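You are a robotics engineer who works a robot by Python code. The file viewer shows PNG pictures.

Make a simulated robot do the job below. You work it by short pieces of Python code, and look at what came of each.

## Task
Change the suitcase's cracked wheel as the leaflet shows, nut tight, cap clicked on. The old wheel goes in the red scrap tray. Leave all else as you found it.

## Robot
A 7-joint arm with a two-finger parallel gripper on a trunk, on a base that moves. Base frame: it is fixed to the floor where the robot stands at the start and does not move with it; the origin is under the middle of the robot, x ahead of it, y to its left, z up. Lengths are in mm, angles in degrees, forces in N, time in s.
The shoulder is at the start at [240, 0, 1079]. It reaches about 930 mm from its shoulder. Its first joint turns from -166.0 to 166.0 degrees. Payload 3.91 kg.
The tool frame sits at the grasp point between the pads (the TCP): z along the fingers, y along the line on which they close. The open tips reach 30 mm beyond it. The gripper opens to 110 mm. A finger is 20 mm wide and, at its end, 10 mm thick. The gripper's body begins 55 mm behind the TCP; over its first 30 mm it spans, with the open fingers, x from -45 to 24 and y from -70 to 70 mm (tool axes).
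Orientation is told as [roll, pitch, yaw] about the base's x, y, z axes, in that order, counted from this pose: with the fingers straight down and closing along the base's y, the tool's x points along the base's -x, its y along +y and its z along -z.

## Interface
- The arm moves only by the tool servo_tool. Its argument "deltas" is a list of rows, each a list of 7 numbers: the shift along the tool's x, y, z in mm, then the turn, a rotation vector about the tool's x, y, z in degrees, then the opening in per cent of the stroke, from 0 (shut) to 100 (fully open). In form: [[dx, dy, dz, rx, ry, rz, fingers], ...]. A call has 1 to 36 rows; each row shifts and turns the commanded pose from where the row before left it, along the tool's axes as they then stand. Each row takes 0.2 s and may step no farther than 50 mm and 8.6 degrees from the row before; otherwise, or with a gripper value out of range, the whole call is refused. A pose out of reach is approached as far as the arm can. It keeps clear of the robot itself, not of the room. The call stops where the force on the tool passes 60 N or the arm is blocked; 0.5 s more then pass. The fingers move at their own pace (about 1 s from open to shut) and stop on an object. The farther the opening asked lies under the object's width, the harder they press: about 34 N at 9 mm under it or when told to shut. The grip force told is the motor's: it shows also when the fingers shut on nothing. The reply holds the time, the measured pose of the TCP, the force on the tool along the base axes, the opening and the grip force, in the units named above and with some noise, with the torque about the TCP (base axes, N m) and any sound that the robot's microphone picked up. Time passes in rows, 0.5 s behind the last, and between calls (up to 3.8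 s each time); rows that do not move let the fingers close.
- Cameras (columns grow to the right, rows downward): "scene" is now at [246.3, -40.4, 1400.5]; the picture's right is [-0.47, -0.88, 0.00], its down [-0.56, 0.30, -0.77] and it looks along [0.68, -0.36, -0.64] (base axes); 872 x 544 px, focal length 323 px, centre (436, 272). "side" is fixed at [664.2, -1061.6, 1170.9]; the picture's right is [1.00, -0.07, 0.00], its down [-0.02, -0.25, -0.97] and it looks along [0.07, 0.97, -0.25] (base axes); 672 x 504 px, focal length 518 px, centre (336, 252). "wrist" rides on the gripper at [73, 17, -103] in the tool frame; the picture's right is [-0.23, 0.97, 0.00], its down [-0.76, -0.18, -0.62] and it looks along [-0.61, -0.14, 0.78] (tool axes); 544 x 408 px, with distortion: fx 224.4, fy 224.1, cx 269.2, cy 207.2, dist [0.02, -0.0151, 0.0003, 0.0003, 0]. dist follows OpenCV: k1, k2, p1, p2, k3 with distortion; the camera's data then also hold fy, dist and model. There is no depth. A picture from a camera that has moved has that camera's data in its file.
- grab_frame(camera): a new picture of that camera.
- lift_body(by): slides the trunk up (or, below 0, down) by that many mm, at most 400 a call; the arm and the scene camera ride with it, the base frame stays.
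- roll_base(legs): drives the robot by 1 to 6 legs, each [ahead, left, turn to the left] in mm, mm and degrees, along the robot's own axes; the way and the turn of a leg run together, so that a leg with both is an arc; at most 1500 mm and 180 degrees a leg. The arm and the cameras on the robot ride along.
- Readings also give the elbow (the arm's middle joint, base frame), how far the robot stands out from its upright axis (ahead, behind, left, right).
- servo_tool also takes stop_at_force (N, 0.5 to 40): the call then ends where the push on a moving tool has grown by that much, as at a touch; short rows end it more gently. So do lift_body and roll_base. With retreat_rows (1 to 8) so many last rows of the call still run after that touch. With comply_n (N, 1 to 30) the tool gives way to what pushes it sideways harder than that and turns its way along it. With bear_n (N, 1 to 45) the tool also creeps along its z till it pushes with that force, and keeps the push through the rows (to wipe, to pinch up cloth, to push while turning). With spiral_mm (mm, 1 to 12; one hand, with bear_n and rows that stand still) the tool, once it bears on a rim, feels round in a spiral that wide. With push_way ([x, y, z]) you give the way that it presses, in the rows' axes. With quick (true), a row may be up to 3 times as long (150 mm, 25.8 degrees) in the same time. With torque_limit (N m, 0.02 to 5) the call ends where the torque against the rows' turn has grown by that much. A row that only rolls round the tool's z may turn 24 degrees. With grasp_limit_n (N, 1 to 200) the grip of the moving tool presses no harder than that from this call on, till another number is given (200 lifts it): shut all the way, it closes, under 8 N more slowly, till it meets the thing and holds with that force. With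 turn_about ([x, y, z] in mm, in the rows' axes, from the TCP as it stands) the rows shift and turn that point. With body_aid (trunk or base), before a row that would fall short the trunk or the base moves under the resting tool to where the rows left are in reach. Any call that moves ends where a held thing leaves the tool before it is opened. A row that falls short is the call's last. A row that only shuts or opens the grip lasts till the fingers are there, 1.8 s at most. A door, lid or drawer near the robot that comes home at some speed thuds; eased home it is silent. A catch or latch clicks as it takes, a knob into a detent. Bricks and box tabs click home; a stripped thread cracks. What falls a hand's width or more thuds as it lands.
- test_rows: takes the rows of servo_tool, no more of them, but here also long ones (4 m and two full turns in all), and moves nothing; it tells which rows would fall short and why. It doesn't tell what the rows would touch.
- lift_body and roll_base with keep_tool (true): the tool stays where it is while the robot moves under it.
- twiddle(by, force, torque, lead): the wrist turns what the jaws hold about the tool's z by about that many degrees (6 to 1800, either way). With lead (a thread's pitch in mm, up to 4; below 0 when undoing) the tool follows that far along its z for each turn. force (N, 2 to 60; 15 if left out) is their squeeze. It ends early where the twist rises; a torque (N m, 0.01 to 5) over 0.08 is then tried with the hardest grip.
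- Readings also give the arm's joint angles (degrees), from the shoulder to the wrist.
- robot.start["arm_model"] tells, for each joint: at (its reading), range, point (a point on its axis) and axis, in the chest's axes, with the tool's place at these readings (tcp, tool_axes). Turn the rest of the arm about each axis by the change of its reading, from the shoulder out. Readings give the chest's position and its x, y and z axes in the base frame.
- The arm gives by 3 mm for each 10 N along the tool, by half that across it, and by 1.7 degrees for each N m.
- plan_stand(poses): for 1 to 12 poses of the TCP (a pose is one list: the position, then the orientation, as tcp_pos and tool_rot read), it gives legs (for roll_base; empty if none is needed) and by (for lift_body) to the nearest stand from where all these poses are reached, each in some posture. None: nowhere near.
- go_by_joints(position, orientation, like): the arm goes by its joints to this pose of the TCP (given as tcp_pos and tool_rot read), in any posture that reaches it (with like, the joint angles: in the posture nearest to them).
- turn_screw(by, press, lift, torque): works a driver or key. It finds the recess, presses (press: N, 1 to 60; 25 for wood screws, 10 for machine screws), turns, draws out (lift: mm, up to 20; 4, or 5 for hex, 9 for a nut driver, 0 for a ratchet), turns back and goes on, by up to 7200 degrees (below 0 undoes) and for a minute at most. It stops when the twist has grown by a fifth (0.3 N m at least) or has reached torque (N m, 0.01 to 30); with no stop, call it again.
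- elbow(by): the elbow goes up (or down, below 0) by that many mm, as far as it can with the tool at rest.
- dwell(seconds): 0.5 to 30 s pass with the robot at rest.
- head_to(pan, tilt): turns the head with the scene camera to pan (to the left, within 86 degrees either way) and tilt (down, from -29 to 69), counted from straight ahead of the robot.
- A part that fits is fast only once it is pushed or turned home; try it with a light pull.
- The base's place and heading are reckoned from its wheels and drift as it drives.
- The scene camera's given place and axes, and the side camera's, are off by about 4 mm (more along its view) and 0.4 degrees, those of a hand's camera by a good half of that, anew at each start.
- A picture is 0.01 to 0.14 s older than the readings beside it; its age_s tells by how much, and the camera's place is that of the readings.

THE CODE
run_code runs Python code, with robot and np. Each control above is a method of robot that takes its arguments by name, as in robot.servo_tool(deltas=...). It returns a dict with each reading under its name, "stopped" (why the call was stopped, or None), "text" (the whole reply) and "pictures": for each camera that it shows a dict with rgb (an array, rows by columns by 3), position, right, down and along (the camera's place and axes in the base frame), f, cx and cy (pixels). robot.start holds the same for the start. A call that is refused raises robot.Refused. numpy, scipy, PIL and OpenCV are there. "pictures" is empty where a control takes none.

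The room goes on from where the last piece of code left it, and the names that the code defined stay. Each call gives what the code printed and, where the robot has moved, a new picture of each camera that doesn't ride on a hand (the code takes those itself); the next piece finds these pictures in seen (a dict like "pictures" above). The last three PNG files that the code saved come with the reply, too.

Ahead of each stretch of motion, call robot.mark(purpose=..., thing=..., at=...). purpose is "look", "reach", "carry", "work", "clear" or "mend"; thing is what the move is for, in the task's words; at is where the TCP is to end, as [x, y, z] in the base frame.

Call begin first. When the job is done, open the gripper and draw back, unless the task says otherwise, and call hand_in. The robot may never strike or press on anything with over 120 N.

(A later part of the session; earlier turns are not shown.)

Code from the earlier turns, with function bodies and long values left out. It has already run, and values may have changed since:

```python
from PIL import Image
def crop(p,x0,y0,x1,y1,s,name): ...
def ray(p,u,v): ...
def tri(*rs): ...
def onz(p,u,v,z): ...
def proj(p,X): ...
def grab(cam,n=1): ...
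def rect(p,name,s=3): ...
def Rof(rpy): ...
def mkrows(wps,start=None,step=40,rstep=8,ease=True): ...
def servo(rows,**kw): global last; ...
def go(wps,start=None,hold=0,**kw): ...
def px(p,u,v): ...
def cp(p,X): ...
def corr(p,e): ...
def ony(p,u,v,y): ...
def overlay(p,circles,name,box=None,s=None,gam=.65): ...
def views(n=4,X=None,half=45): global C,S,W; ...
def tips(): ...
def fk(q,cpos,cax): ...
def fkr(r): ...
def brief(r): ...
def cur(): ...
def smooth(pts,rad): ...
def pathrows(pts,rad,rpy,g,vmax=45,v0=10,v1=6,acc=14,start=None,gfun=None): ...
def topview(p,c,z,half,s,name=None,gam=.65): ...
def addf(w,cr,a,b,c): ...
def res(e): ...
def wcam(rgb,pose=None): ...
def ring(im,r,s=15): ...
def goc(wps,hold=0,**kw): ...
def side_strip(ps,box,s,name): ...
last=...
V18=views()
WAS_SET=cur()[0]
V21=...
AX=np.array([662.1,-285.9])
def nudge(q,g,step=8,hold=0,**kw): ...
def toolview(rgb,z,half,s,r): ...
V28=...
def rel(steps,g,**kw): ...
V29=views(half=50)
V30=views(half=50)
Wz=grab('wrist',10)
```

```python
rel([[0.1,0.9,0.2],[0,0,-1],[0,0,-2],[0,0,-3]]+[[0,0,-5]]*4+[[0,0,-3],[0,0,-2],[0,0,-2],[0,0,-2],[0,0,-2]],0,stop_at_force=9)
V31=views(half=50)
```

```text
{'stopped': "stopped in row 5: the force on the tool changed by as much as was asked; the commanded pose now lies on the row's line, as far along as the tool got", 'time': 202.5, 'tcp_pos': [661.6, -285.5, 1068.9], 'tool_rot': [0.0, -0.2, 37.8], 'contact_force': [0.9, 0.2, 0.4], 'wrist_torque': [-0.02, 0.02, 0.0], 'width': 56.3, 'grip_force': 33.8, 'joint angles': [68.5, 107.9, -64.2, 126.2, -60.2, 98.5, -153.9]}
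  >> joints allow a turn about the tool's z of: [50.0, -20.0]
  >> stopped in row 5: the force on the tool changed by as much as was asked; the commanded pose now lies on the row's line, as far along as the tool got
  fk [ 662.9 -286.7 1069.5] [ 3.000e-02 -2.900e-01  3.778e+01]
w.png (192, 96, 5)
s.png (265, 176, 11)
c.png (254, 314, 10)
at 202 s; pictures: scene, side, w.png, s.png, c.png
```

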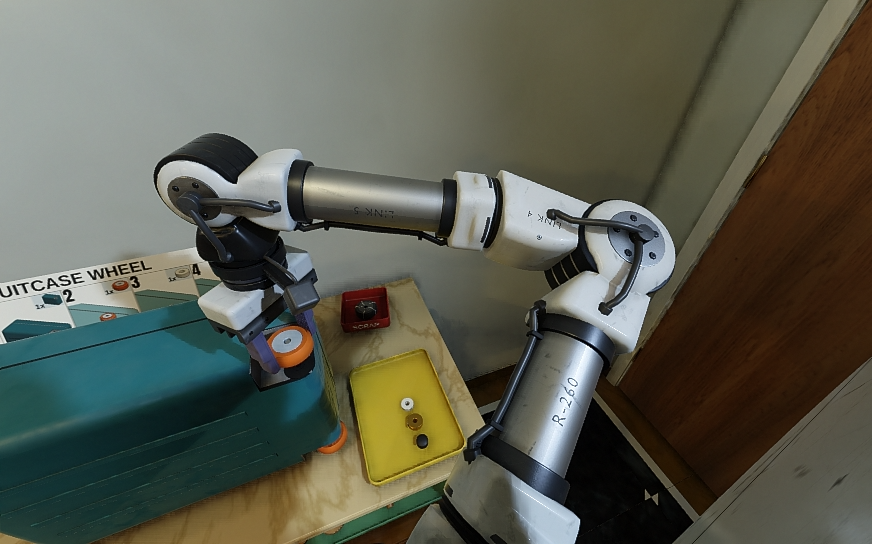

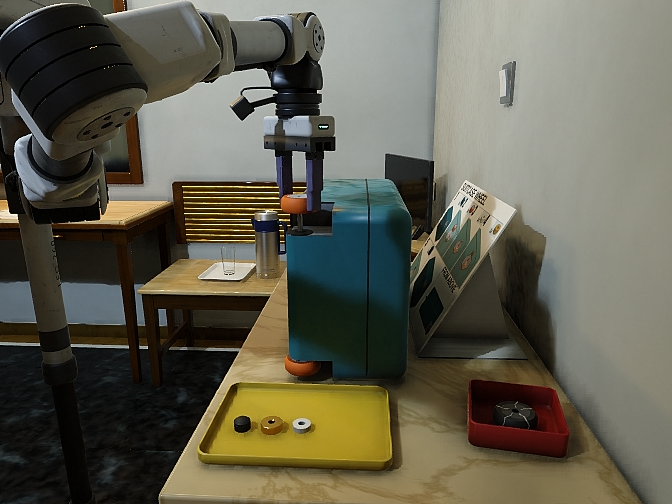

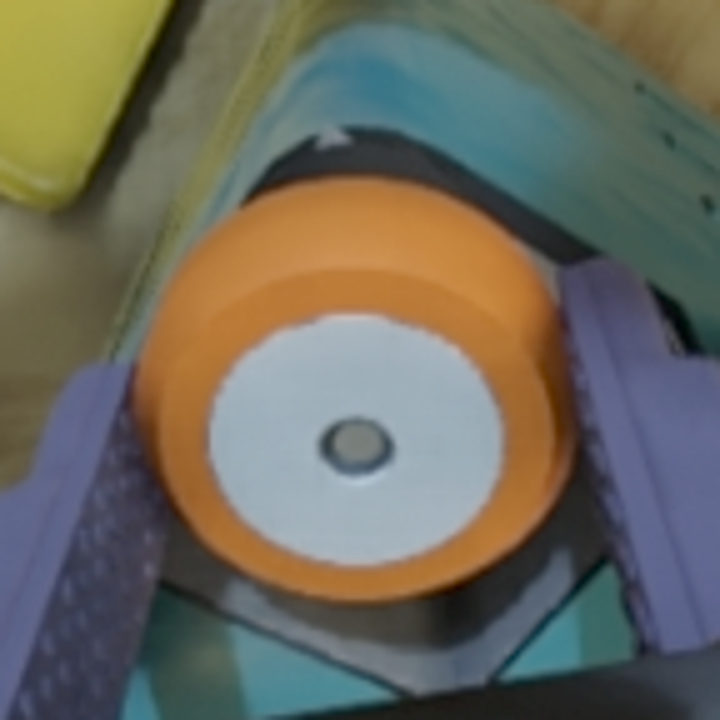

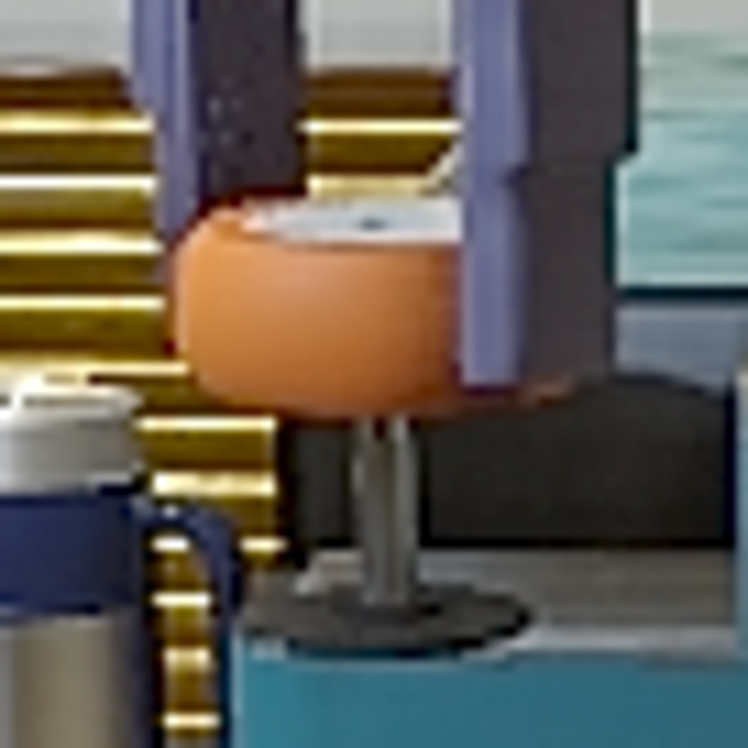

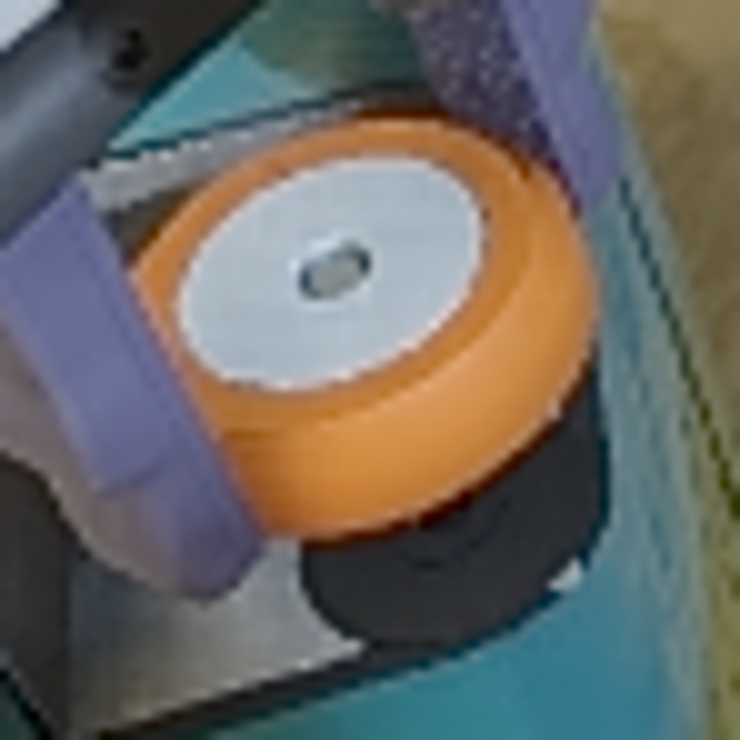

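```python
robot.mark(purpose='work',thing='new wheel',at=[*AX,1038])
servo([[0,0,0,0,0,0,0]]*10,bear_n=8,spiral_mm=1.5)
V32=views(half=50)
```

```text
{'stopped': 'stopped in row 10: it sank and bears again, or is held from two sides; the commanded pose is now the measured one', 'time': 213.8, 'tcp_pos': [662.7, -286.0, 1037.7], 'tool_rot': [-0.4, 0.3, 37.0], 'contact_force': [1.1, -0.8, 0.6], 'wrist_torque': [0.0, -0.02, 0.01], 'width': 56.3, 'grip_force': 34.1, 'joint angles': [68.0, 105.4, -67.6, 128.8, -64.0, 97.3, -151.7]}
  >> mean force: [-0.43, -0.28, 5.58]
  >> joints allow a turn about the tool's z of: [70.0, -20.0]
  >> the tool went since the first touch: [-0.2, 0.3, -30.3]
  >> stopped in row 10: it sank and bears again, or is held from two sides; the commanded pose is now the measured one
  fk [ 662.6 -286.8 1039. ] [-0.31  0.31 36.86]
w.png (192, 98, 5)
s.png (267, 197, 12)
c.png (262, 328, 11)
at 214 s; pictures: scene, side, w.png, s.png, c.png
```

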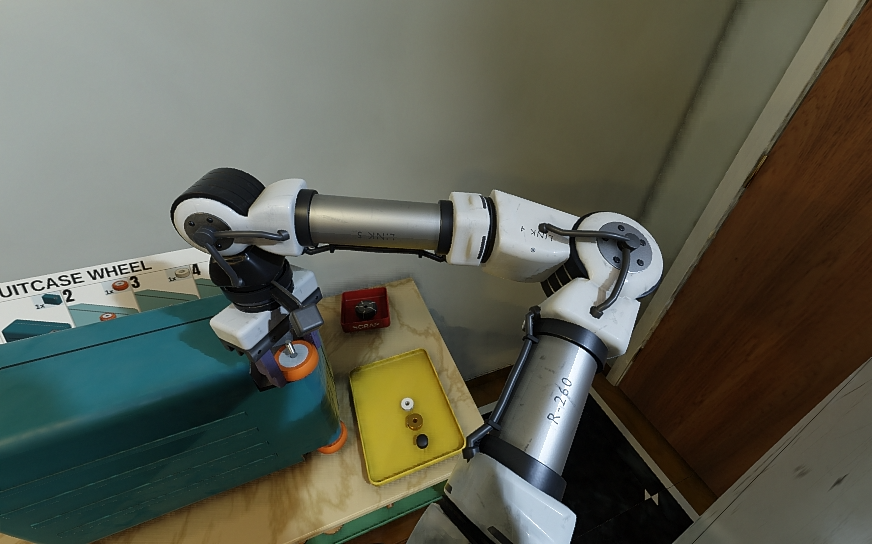

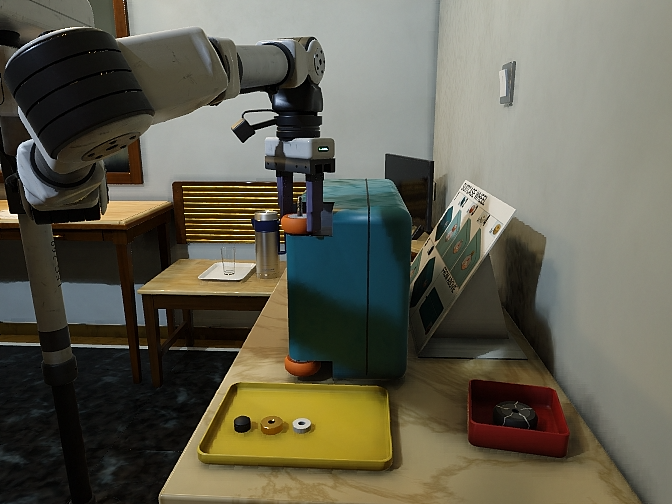

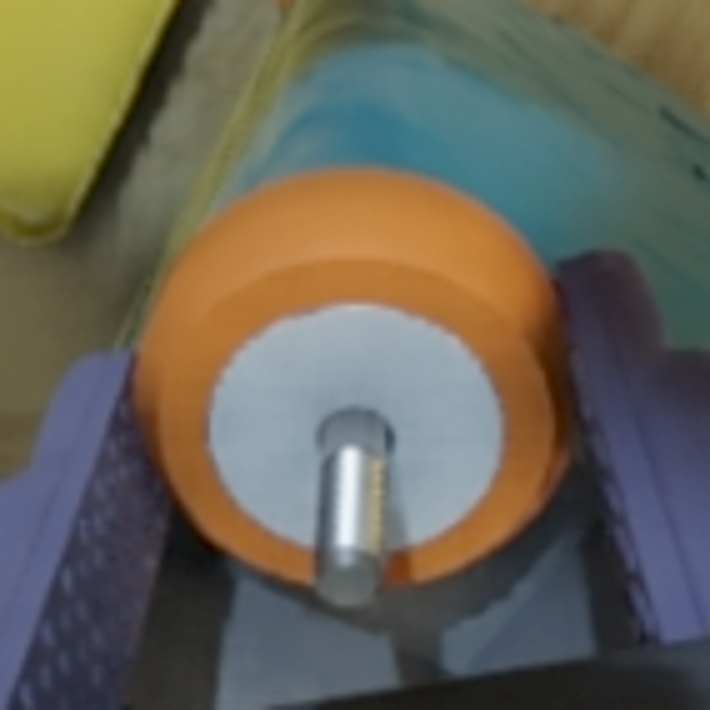

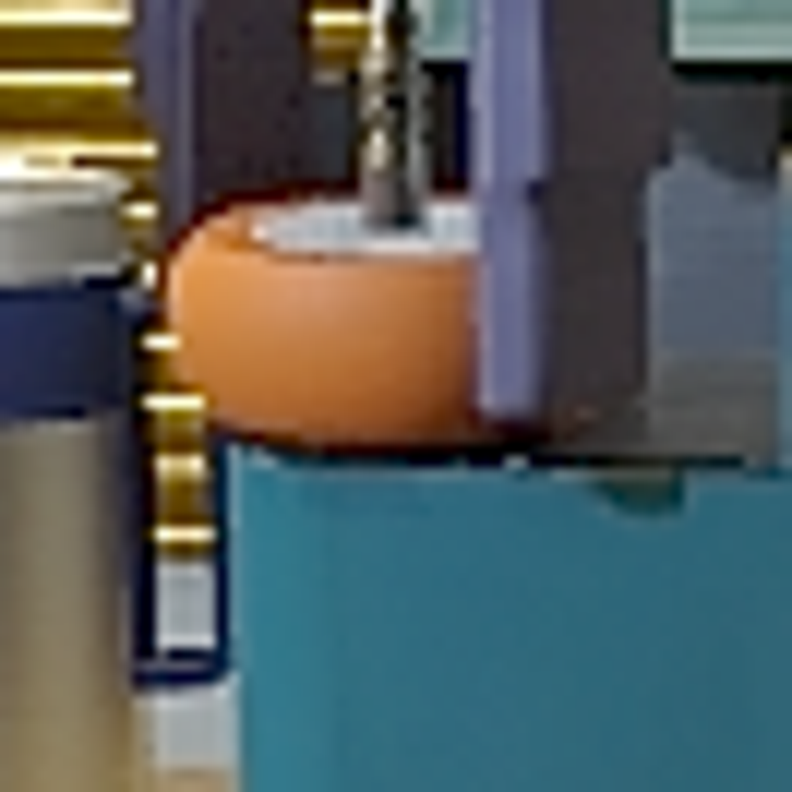

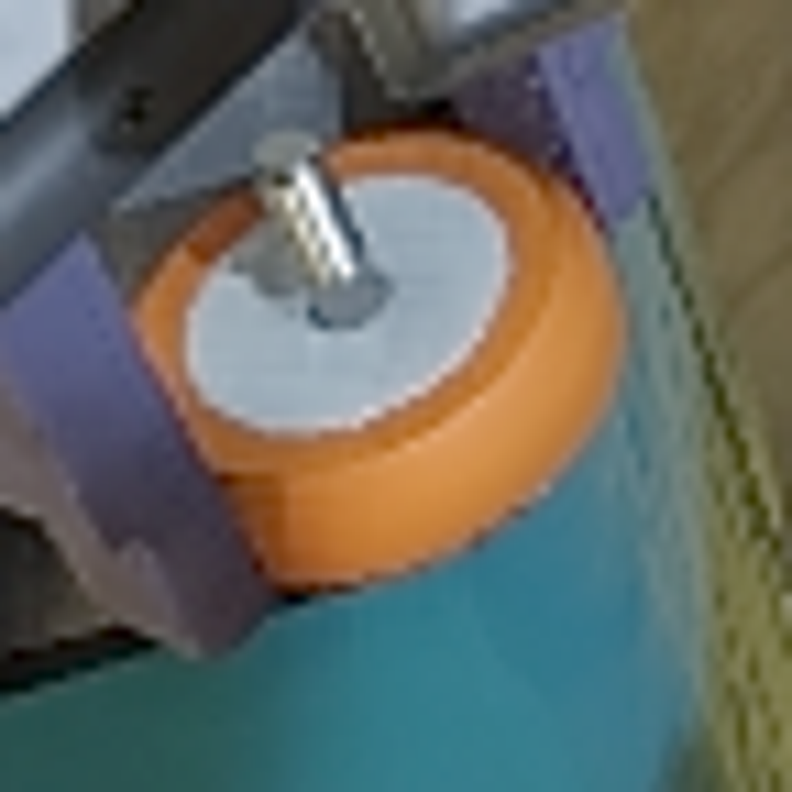

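```python
robot.mark(purpose='clear',thing='new wheel',at=[*AX,1095])
servo([[0,0,0,0,0,0,65/1.1]])
p0,r0=cur()
robot.mark(purpose='reach',thing='washer',at=list(WAS_SET))
rows=pathrows([[*p0[:2],1118],[WAS_SET[0],WAS_SET[1],1118],[*WAS_SET[:2],808]],[(28,45),(90,110)],[0,0,0],38,v1=4,gfun=lambda t,L:65 if t<170 else 38)
t=robot.test_rows(deltas=rows)['text'];print(len(rows),t)
if t.startswith('every'):
    servo(rows); V33=views(); print(cur())
    Image.fromarray(np.hstack([ring(topview(wcam(W['rgb']),WAS_SET,770.2,20,15),[12.2,4.6]),toolview(V18[0]['rgb'],24.5,20,15,[12.2,4.6])])).save('c.png')
    side_strip([V18[1],S],(274,175,330,245),10,'s.png')
```

```text
{'stopped': None, 'time': 214.8, 'tcp_pos': [662.7, -285.9, 1037.8], 'tool_rot': [-0.4, 0.3, 37.0], 'contact_force': [0.0, -0.5, 0.5], 'wrist_torque': [-0.02, 0.06, -0.01], 'width': 64.9, 'grip_force': 0.2, 'joint angles': [68.0, 105.4, -67.6, 128.8, -64.0, 97.3, -151.7]}
  >> mean force: [-0.15, -0.24, 0.11]
  >> joints allow a turn about the tool's z of: [70.0, -20.0]
  fk [ 662.6 -286.9 1039.2] [-0.31  0.31 36.86]
15 every row is in reach
{'stopped': None, 'time': 218.1, 'tcp_pos': [657.7, -435.7, 807.2], 'tool_rot': [0.1, 0.0, 0.1], 'contact_force': [0.6, 0.5, -0.3], 'wrist_torque': [-0.02, -0.01, -0.01], 'width': 38.3, 'grip_force': 0.0, 'joint angles': [88.6, 88.5, -100.5, 129.8, -97.8, 83.0, -138.6]}
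  >> joints allow a turn about the tool's z of: [320.0, -30.0]
  fk [ 658.7 -436.1  807.3] [0.03 0.14 0.12]
w.png (198, 101, 6)
s.png (266, 386, 11)
c.png (382, 379, 17)
(array([ 658.3 , -435.94,  807.26]), array([0.065, 0.07 , 0.11 ]))
at 218 s; pictures: scene, side, w.png, c.png, s.png
```

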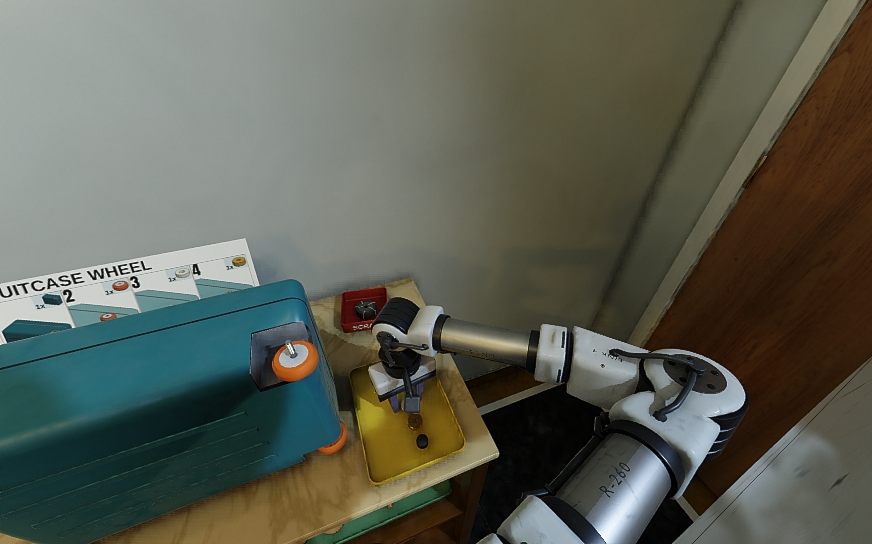

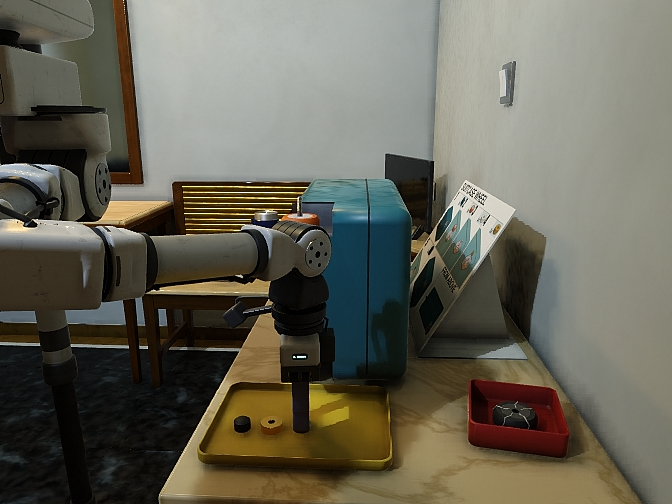

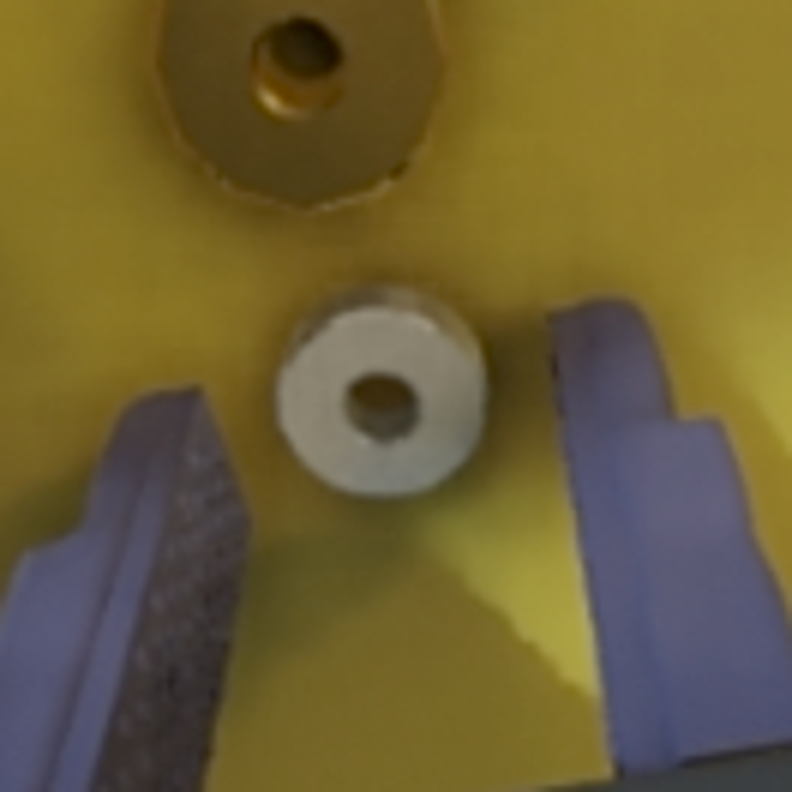

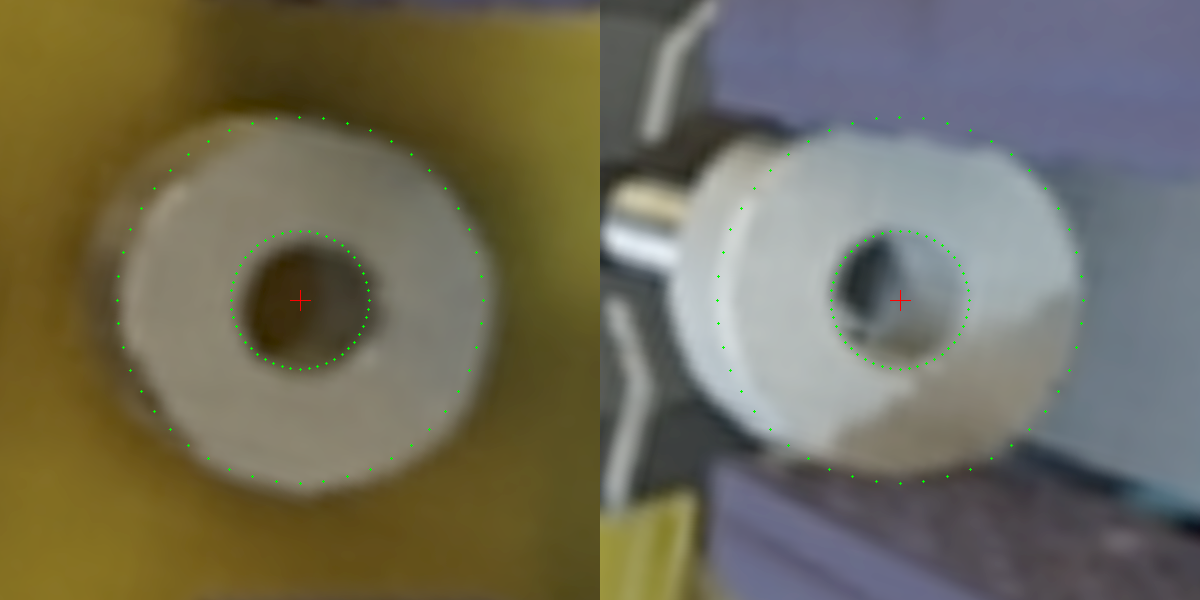

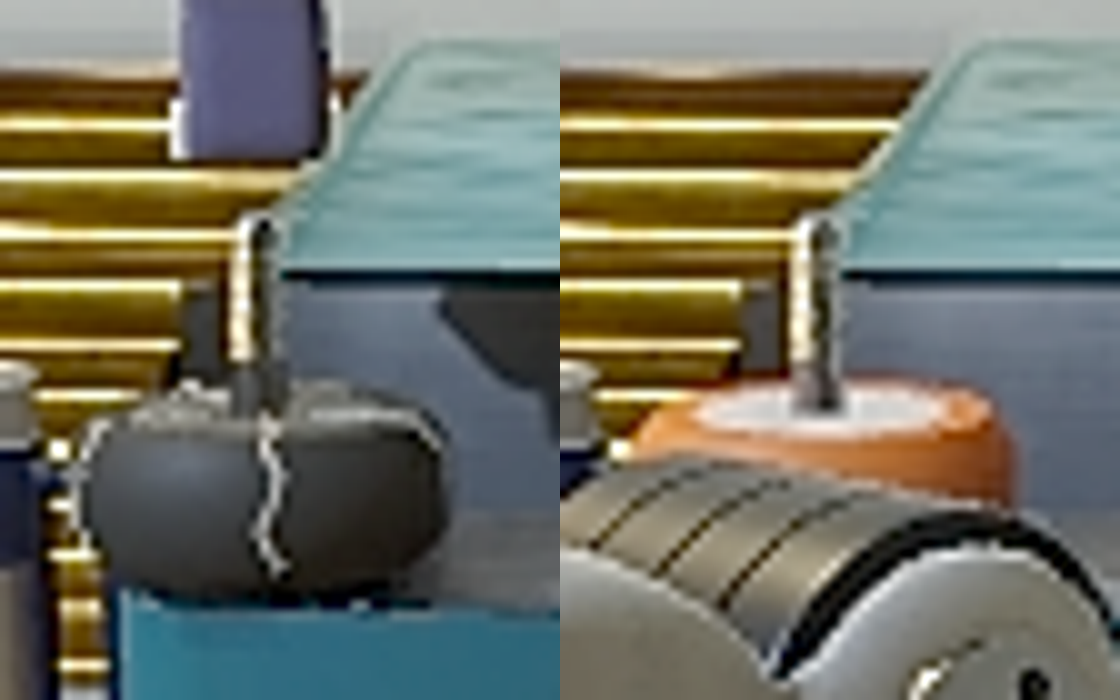

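```python
nudge([659.5,-437.7,794.6],34,6)
servo([[0,0,0,0,0,0,0]]*2)
WAS_GRIP2=cur();W34=grab('wrist',3)
AX=np.array([662.2,-286.1])
if 22<last['width']<25:
    robot.mark(purpose='carry',thing='washer',at=[*AX,1058])
    p0,r0=cur()
    rows=pathrows([[*p0[:2],900],[662,-425,1120],[*AX,1120],[*AX,1094]],[50,(90,70),(45,20)],[0,0,0],0,v1=3,acc=12)
    t=robot.test_rows(deltas=rows)['text'];print(len(rows),t)
    if t.startswith('every'):
        servo(rows); V35=views(); print(cur())
        zt=WAS_GRIP2[0][2]-770.2
        Image.fromarray(np.hstack([toolview(W['rgb'],zt,20,15,[12.2,4.6]),ring(topview(wcam(W['rgb']),AX,1026,20,15),[4.3,18]),ring(topview(wcam(V18[0]['rgb'],(np.array([662.1,-286,1095.8]),[0,0,0.1])),AX,1026,20,15),[4.3,18])])).save('w2.png')
        side_strip([V18[1],S],(274,175,330,245),10,'s2.png')
        side_strip([V18[2],C],(265,315,325,385),10,'c2.png')
```

```text
{'stopped': None, 'time': 219.0, 'tcp_pos': [658.6, -437.2, 793.9], 'tool_rot': [0.1, 0.1, 0.1], 'contact_force': [-0.1, 0.1, -0.4], 'wrist_torque': [-0.03, 0.03, -0.05], 'width': 34.5, 'grip_force': 0.0, 'joint angles': [88.5, 87.7, -102.2, 129.2, -99.4, 82.1, -138.9]}
  >> joints allow a turn about the tool's z of: [320.0, -30.0]
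  fk [ 659.  -437.3  794.8] [0.08 0.15 0.2 ]
{'stopped': None, 'time': 220.0, 'tcp_pos': [658.7, -437.2, 793.9], 'tool_rot': [0.1, 0.0, 0.1], 'contact_force': [-0.2, 0.3, -0.6], 'wrist_torque': [0.01, 0.0, 0.01], 'width': 23.9, 'grip_force': 34.4, 'joint angles': [88.5, 87.7, -102.2, 129.2, -99.4, 82.1, -138.9]}
  >> mean force: [0.01, -0.01, 0.03]
  >> joints allow a turn about the tool's z of: [320.0, -30.0]
  fk [ 659.  -437.2  794.8] [0.08 0.15 0.2 ]
14 every row is in reach
{'stopped': None, 'time': 223.2, 'tcp_pos': [661.5, -285.9, 1093.9], 'tool_rot': [0.1, 0.0, 0.1], 'contact_force': [0.6, 0.9, -0.3], 'wrist_torque': [-0.01, 0.01, -0.04], 'width': 23.9, 'grip_force': 33.8, 'joint angles': [70.3, 113.3, -63.2, 123.8, -55.6, 97.1, -119.1]}
  >> joints allow a turn about the tool's z of: [20.0, -60.0]
  fk [ 661.8 -286.5 1093.2] [0.07 0.07 0.15]
w.png (199, 100, 6)
s.png (267, 162, 12)
c.png (251, 304, 11)
(array([ 661.68, -286.26, 1093.48]), array([0.085, 0.035, 0.125]))
at 223 s; pictures: scene, side, w2.png, s2.png, c2.png
```

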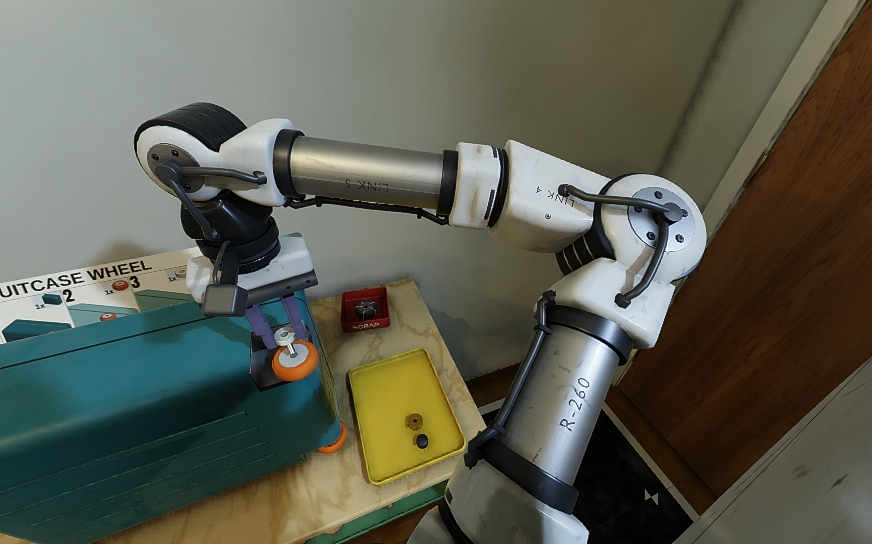

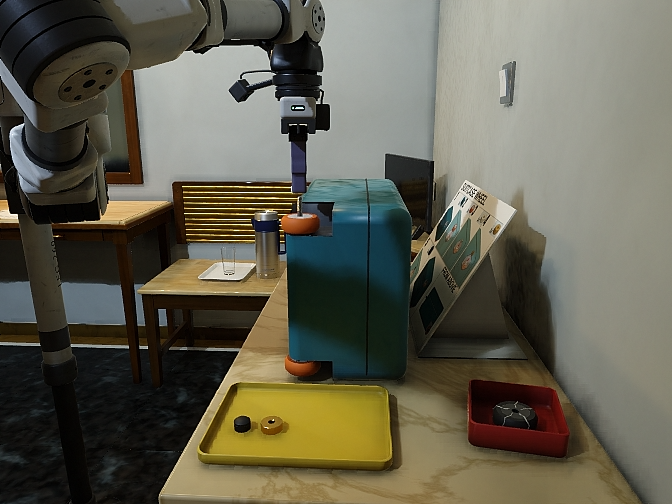

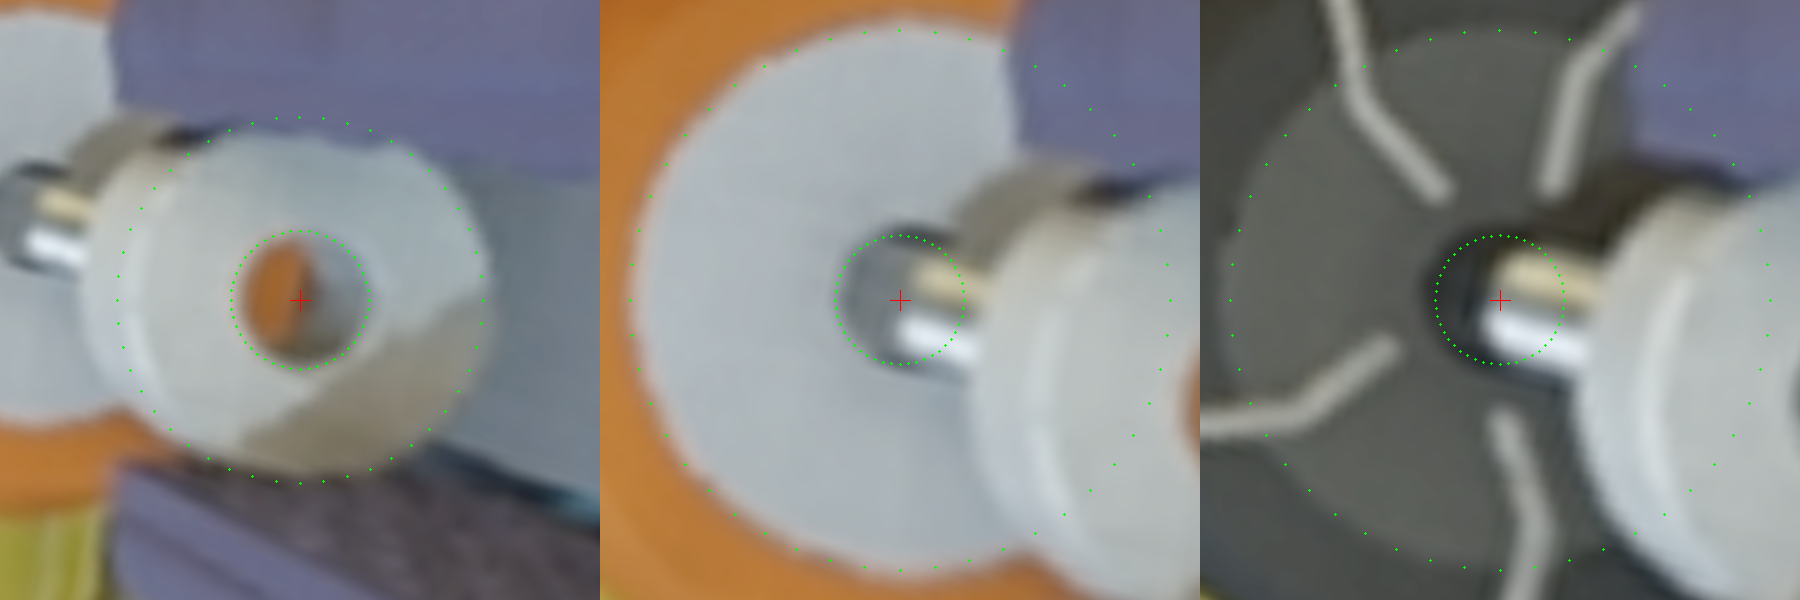

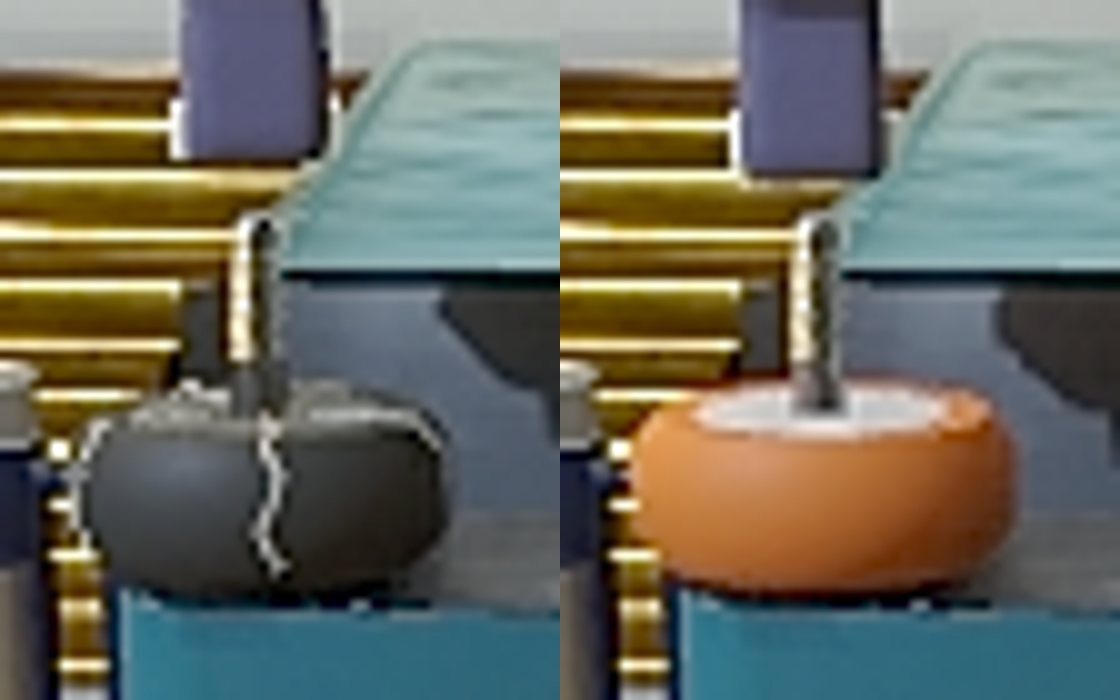

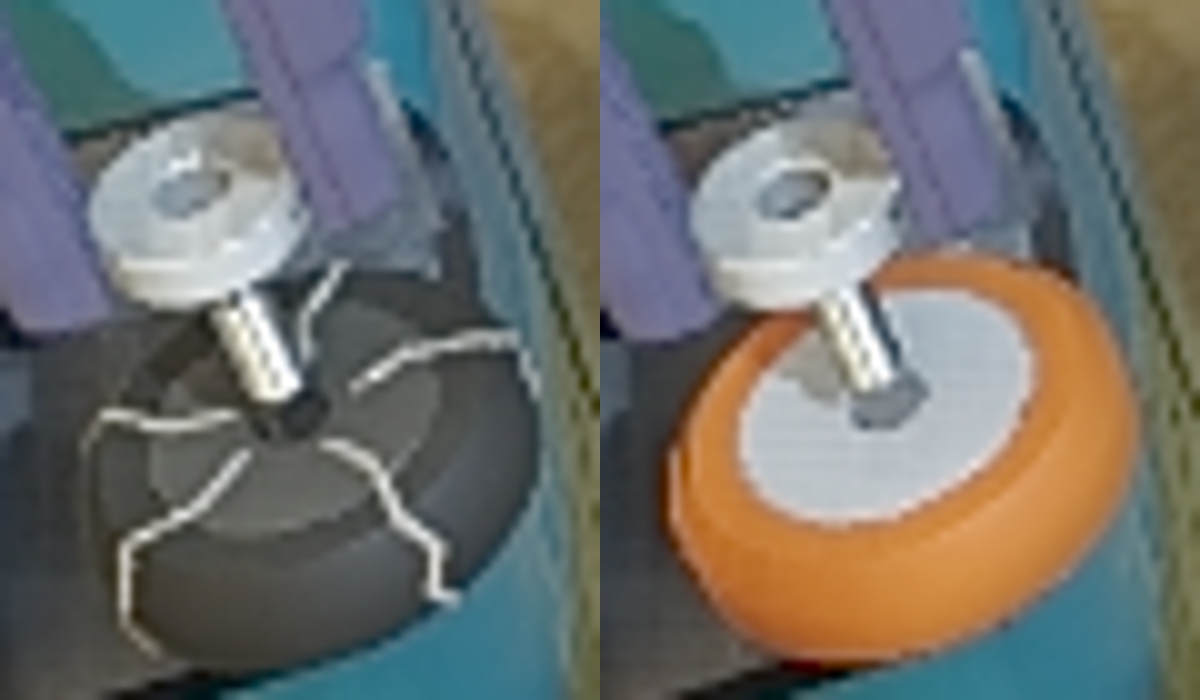

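```python
rel([[0.5,0.5,-3],[0,0,-3],[0,0,-3]]+[[0,0,-4.5]]*4+[[0,0,-2.5]]*5,0,stop_at_force=5)
V36=views()
```

```text
{'stopped': "stopped in row 5: the force on the tool changed by as much as was asked; the commanded pose now lies on the row's line, as far along as the tool got", 'time': 224.7, 'tcp_pos': [663.0, -285.4, 1085.7], 'tool_rot': [0.1, 0.1, 0.1], 'contact_force': [-0.5, -0.3, -0.5], 'wrist_torque': [-0.01, 0.04, 0.01], 'width': 23.9, 'grip_force': 34.2, 'joint angles': [70.0, 112.7, -64.2, 124.3, -56.5, 96.5, -118.9]}
  >> joints allow a turn about the tool's z of: [20.0, -60.0]
  >> stopped in row 5: the force on the tool changed by as much as was asked; the commanded pose now lies on the row's line, as far along as the tool got
  fk [ 663.6 -286.2 1085.2] [0.15 0.17 0.16]
w.png (198, 103, 6)
s.png (268, 168, 12)
c.png (252, 307, 11)
at 225 s; pictures: scene, side, w.png, s.png, c.png
```

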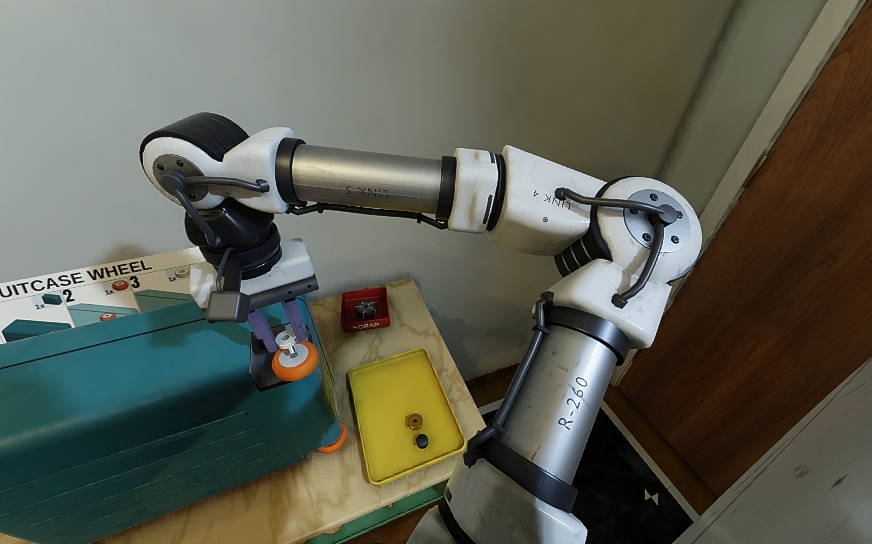

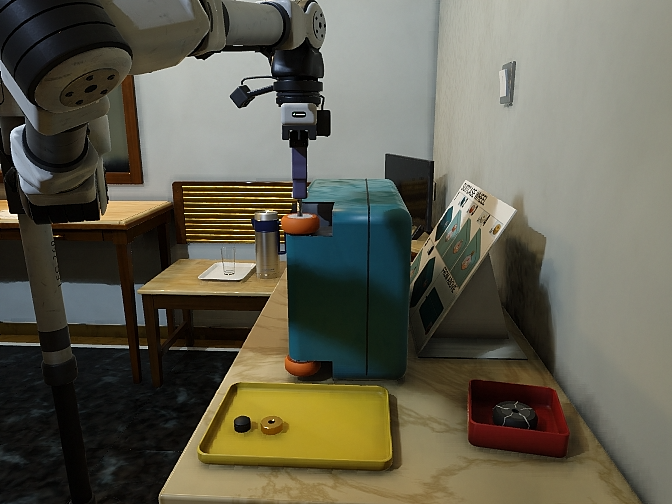

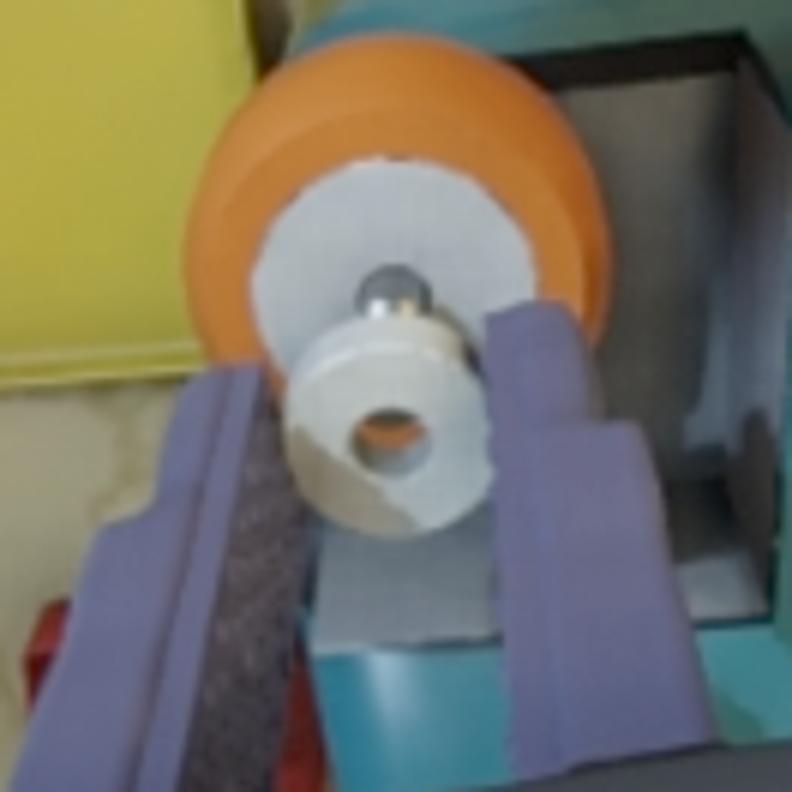

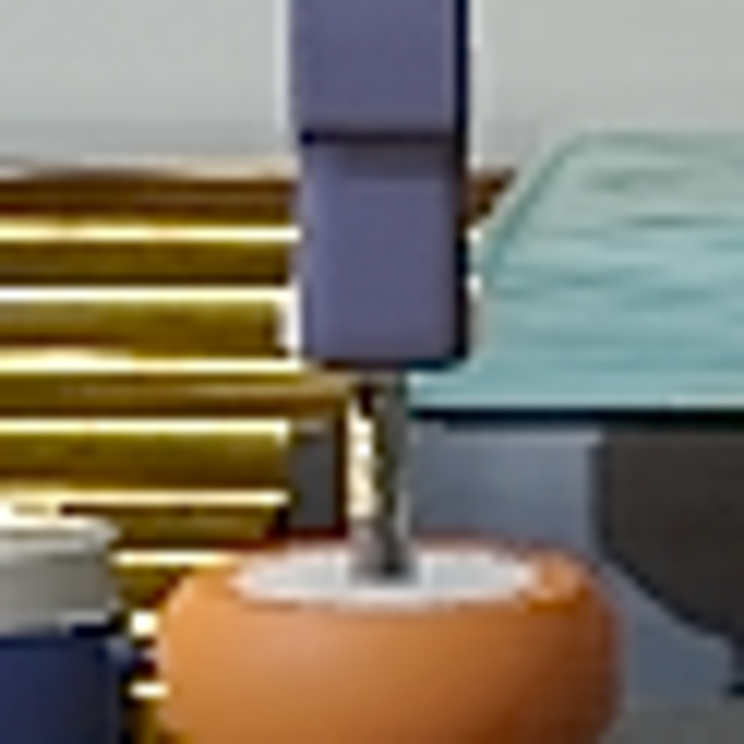

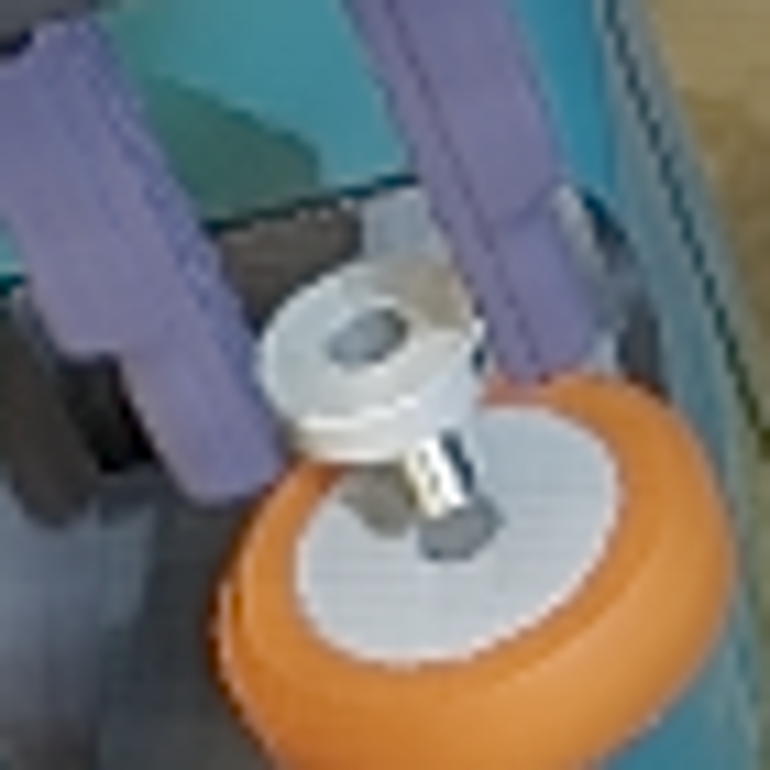

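```python
Wz=grab('wrist',8)
Image.fromarray(np.hstack([toolview(Wz['rgb'],24.2,8,35,[4.6]),toolview(Wz['rgb'],31,8,35,[4.6,3]),toolview(Wz['rgb'],cur()[0][2]-1026,20,14,[18,4.3])])).save('w.png')
```

```text
at 225 s; pictures: w.png
```

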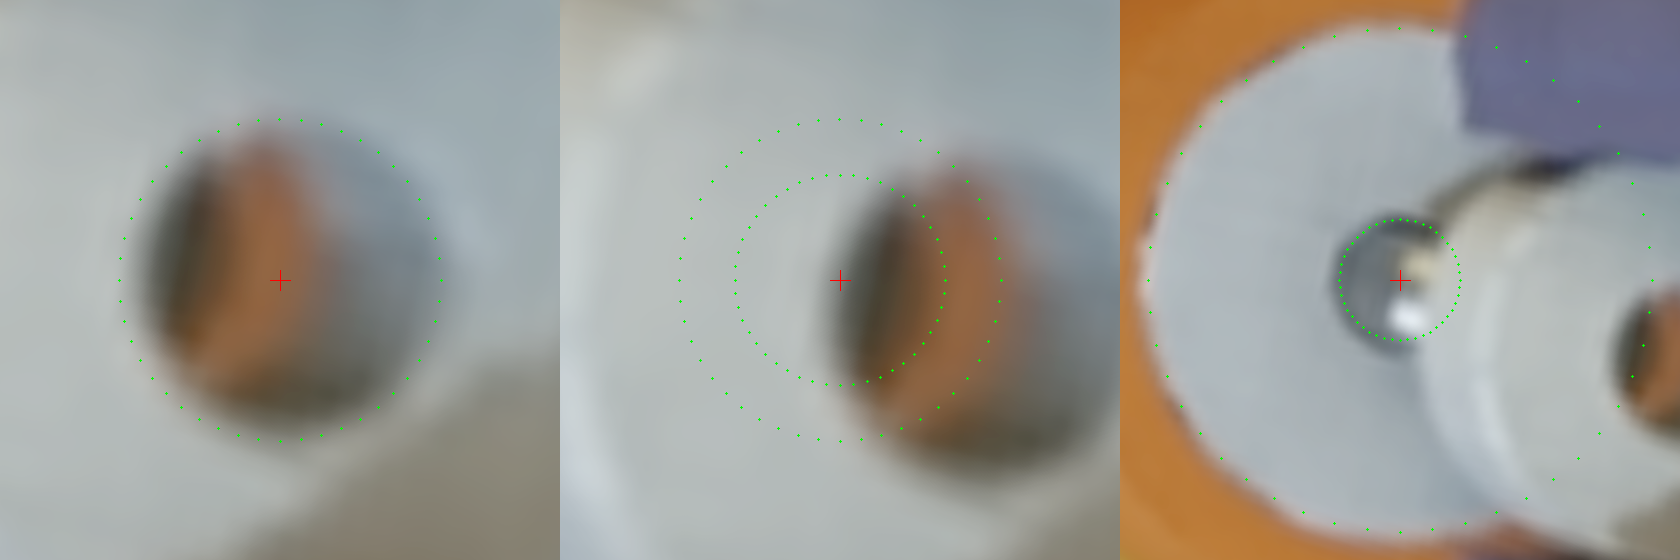

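```python
rel([[-1.3,-0.1,0.3],[0,0,-1.5],[0,0,-3]]+[[0,0,-4.5]]*3+[[0,0,-2.5]]*6,0,stop_at_force=5)
V37=views()
Wz=grab('wrist',8)
Image.fromarray(np.hstack([toolview(Wz['rgb'],24.2,14,20,[4.6,12.2]),toolview(Wz['rgb'],cur()[0][2]-1055,14,20,[3]),toolview(Wz['rgb'],cur()[0][2]-1026,20,14,[18,4.3])])).save('c.png')
```

```text
{'stopped': "stopped in row 10: the force on the tool changed by as much as was asked; the commanded pose now lies on the row's line, as far along as the tool got", 'time': 227.2, 'tcp_pos': [661.0, -286.5, 1064.6], 'tool_rot': [0.0, -0.2, -0.3], 'contact_force': [-0.5, 0.2, 0.4], 'wrist_torque': [0.02, 0.03, -0.02], 'width': 23.9, 'grip_force': 34.3, 'joint angles': [70.3, 111.5, -66.2, 126.7, -59.0, 94.7, -117.7]}
  >> joints allow a turn about the tool's z of: [30.0, -60.0]
  >> stopped in row 10: the force on the tool changed by as much as was asked; the commanded pose now lies on the row's line, as far along as the tool got
  fk [ 662.7 -287.2 1064.7] [-0.16 -0.3  -0.32]
w.png (198, 100, 6)
s.png (268, 183, 13)
c.png (259, 319, 11)
at 227 s; pictures: scene, side, w.png, s.png, c.png
```

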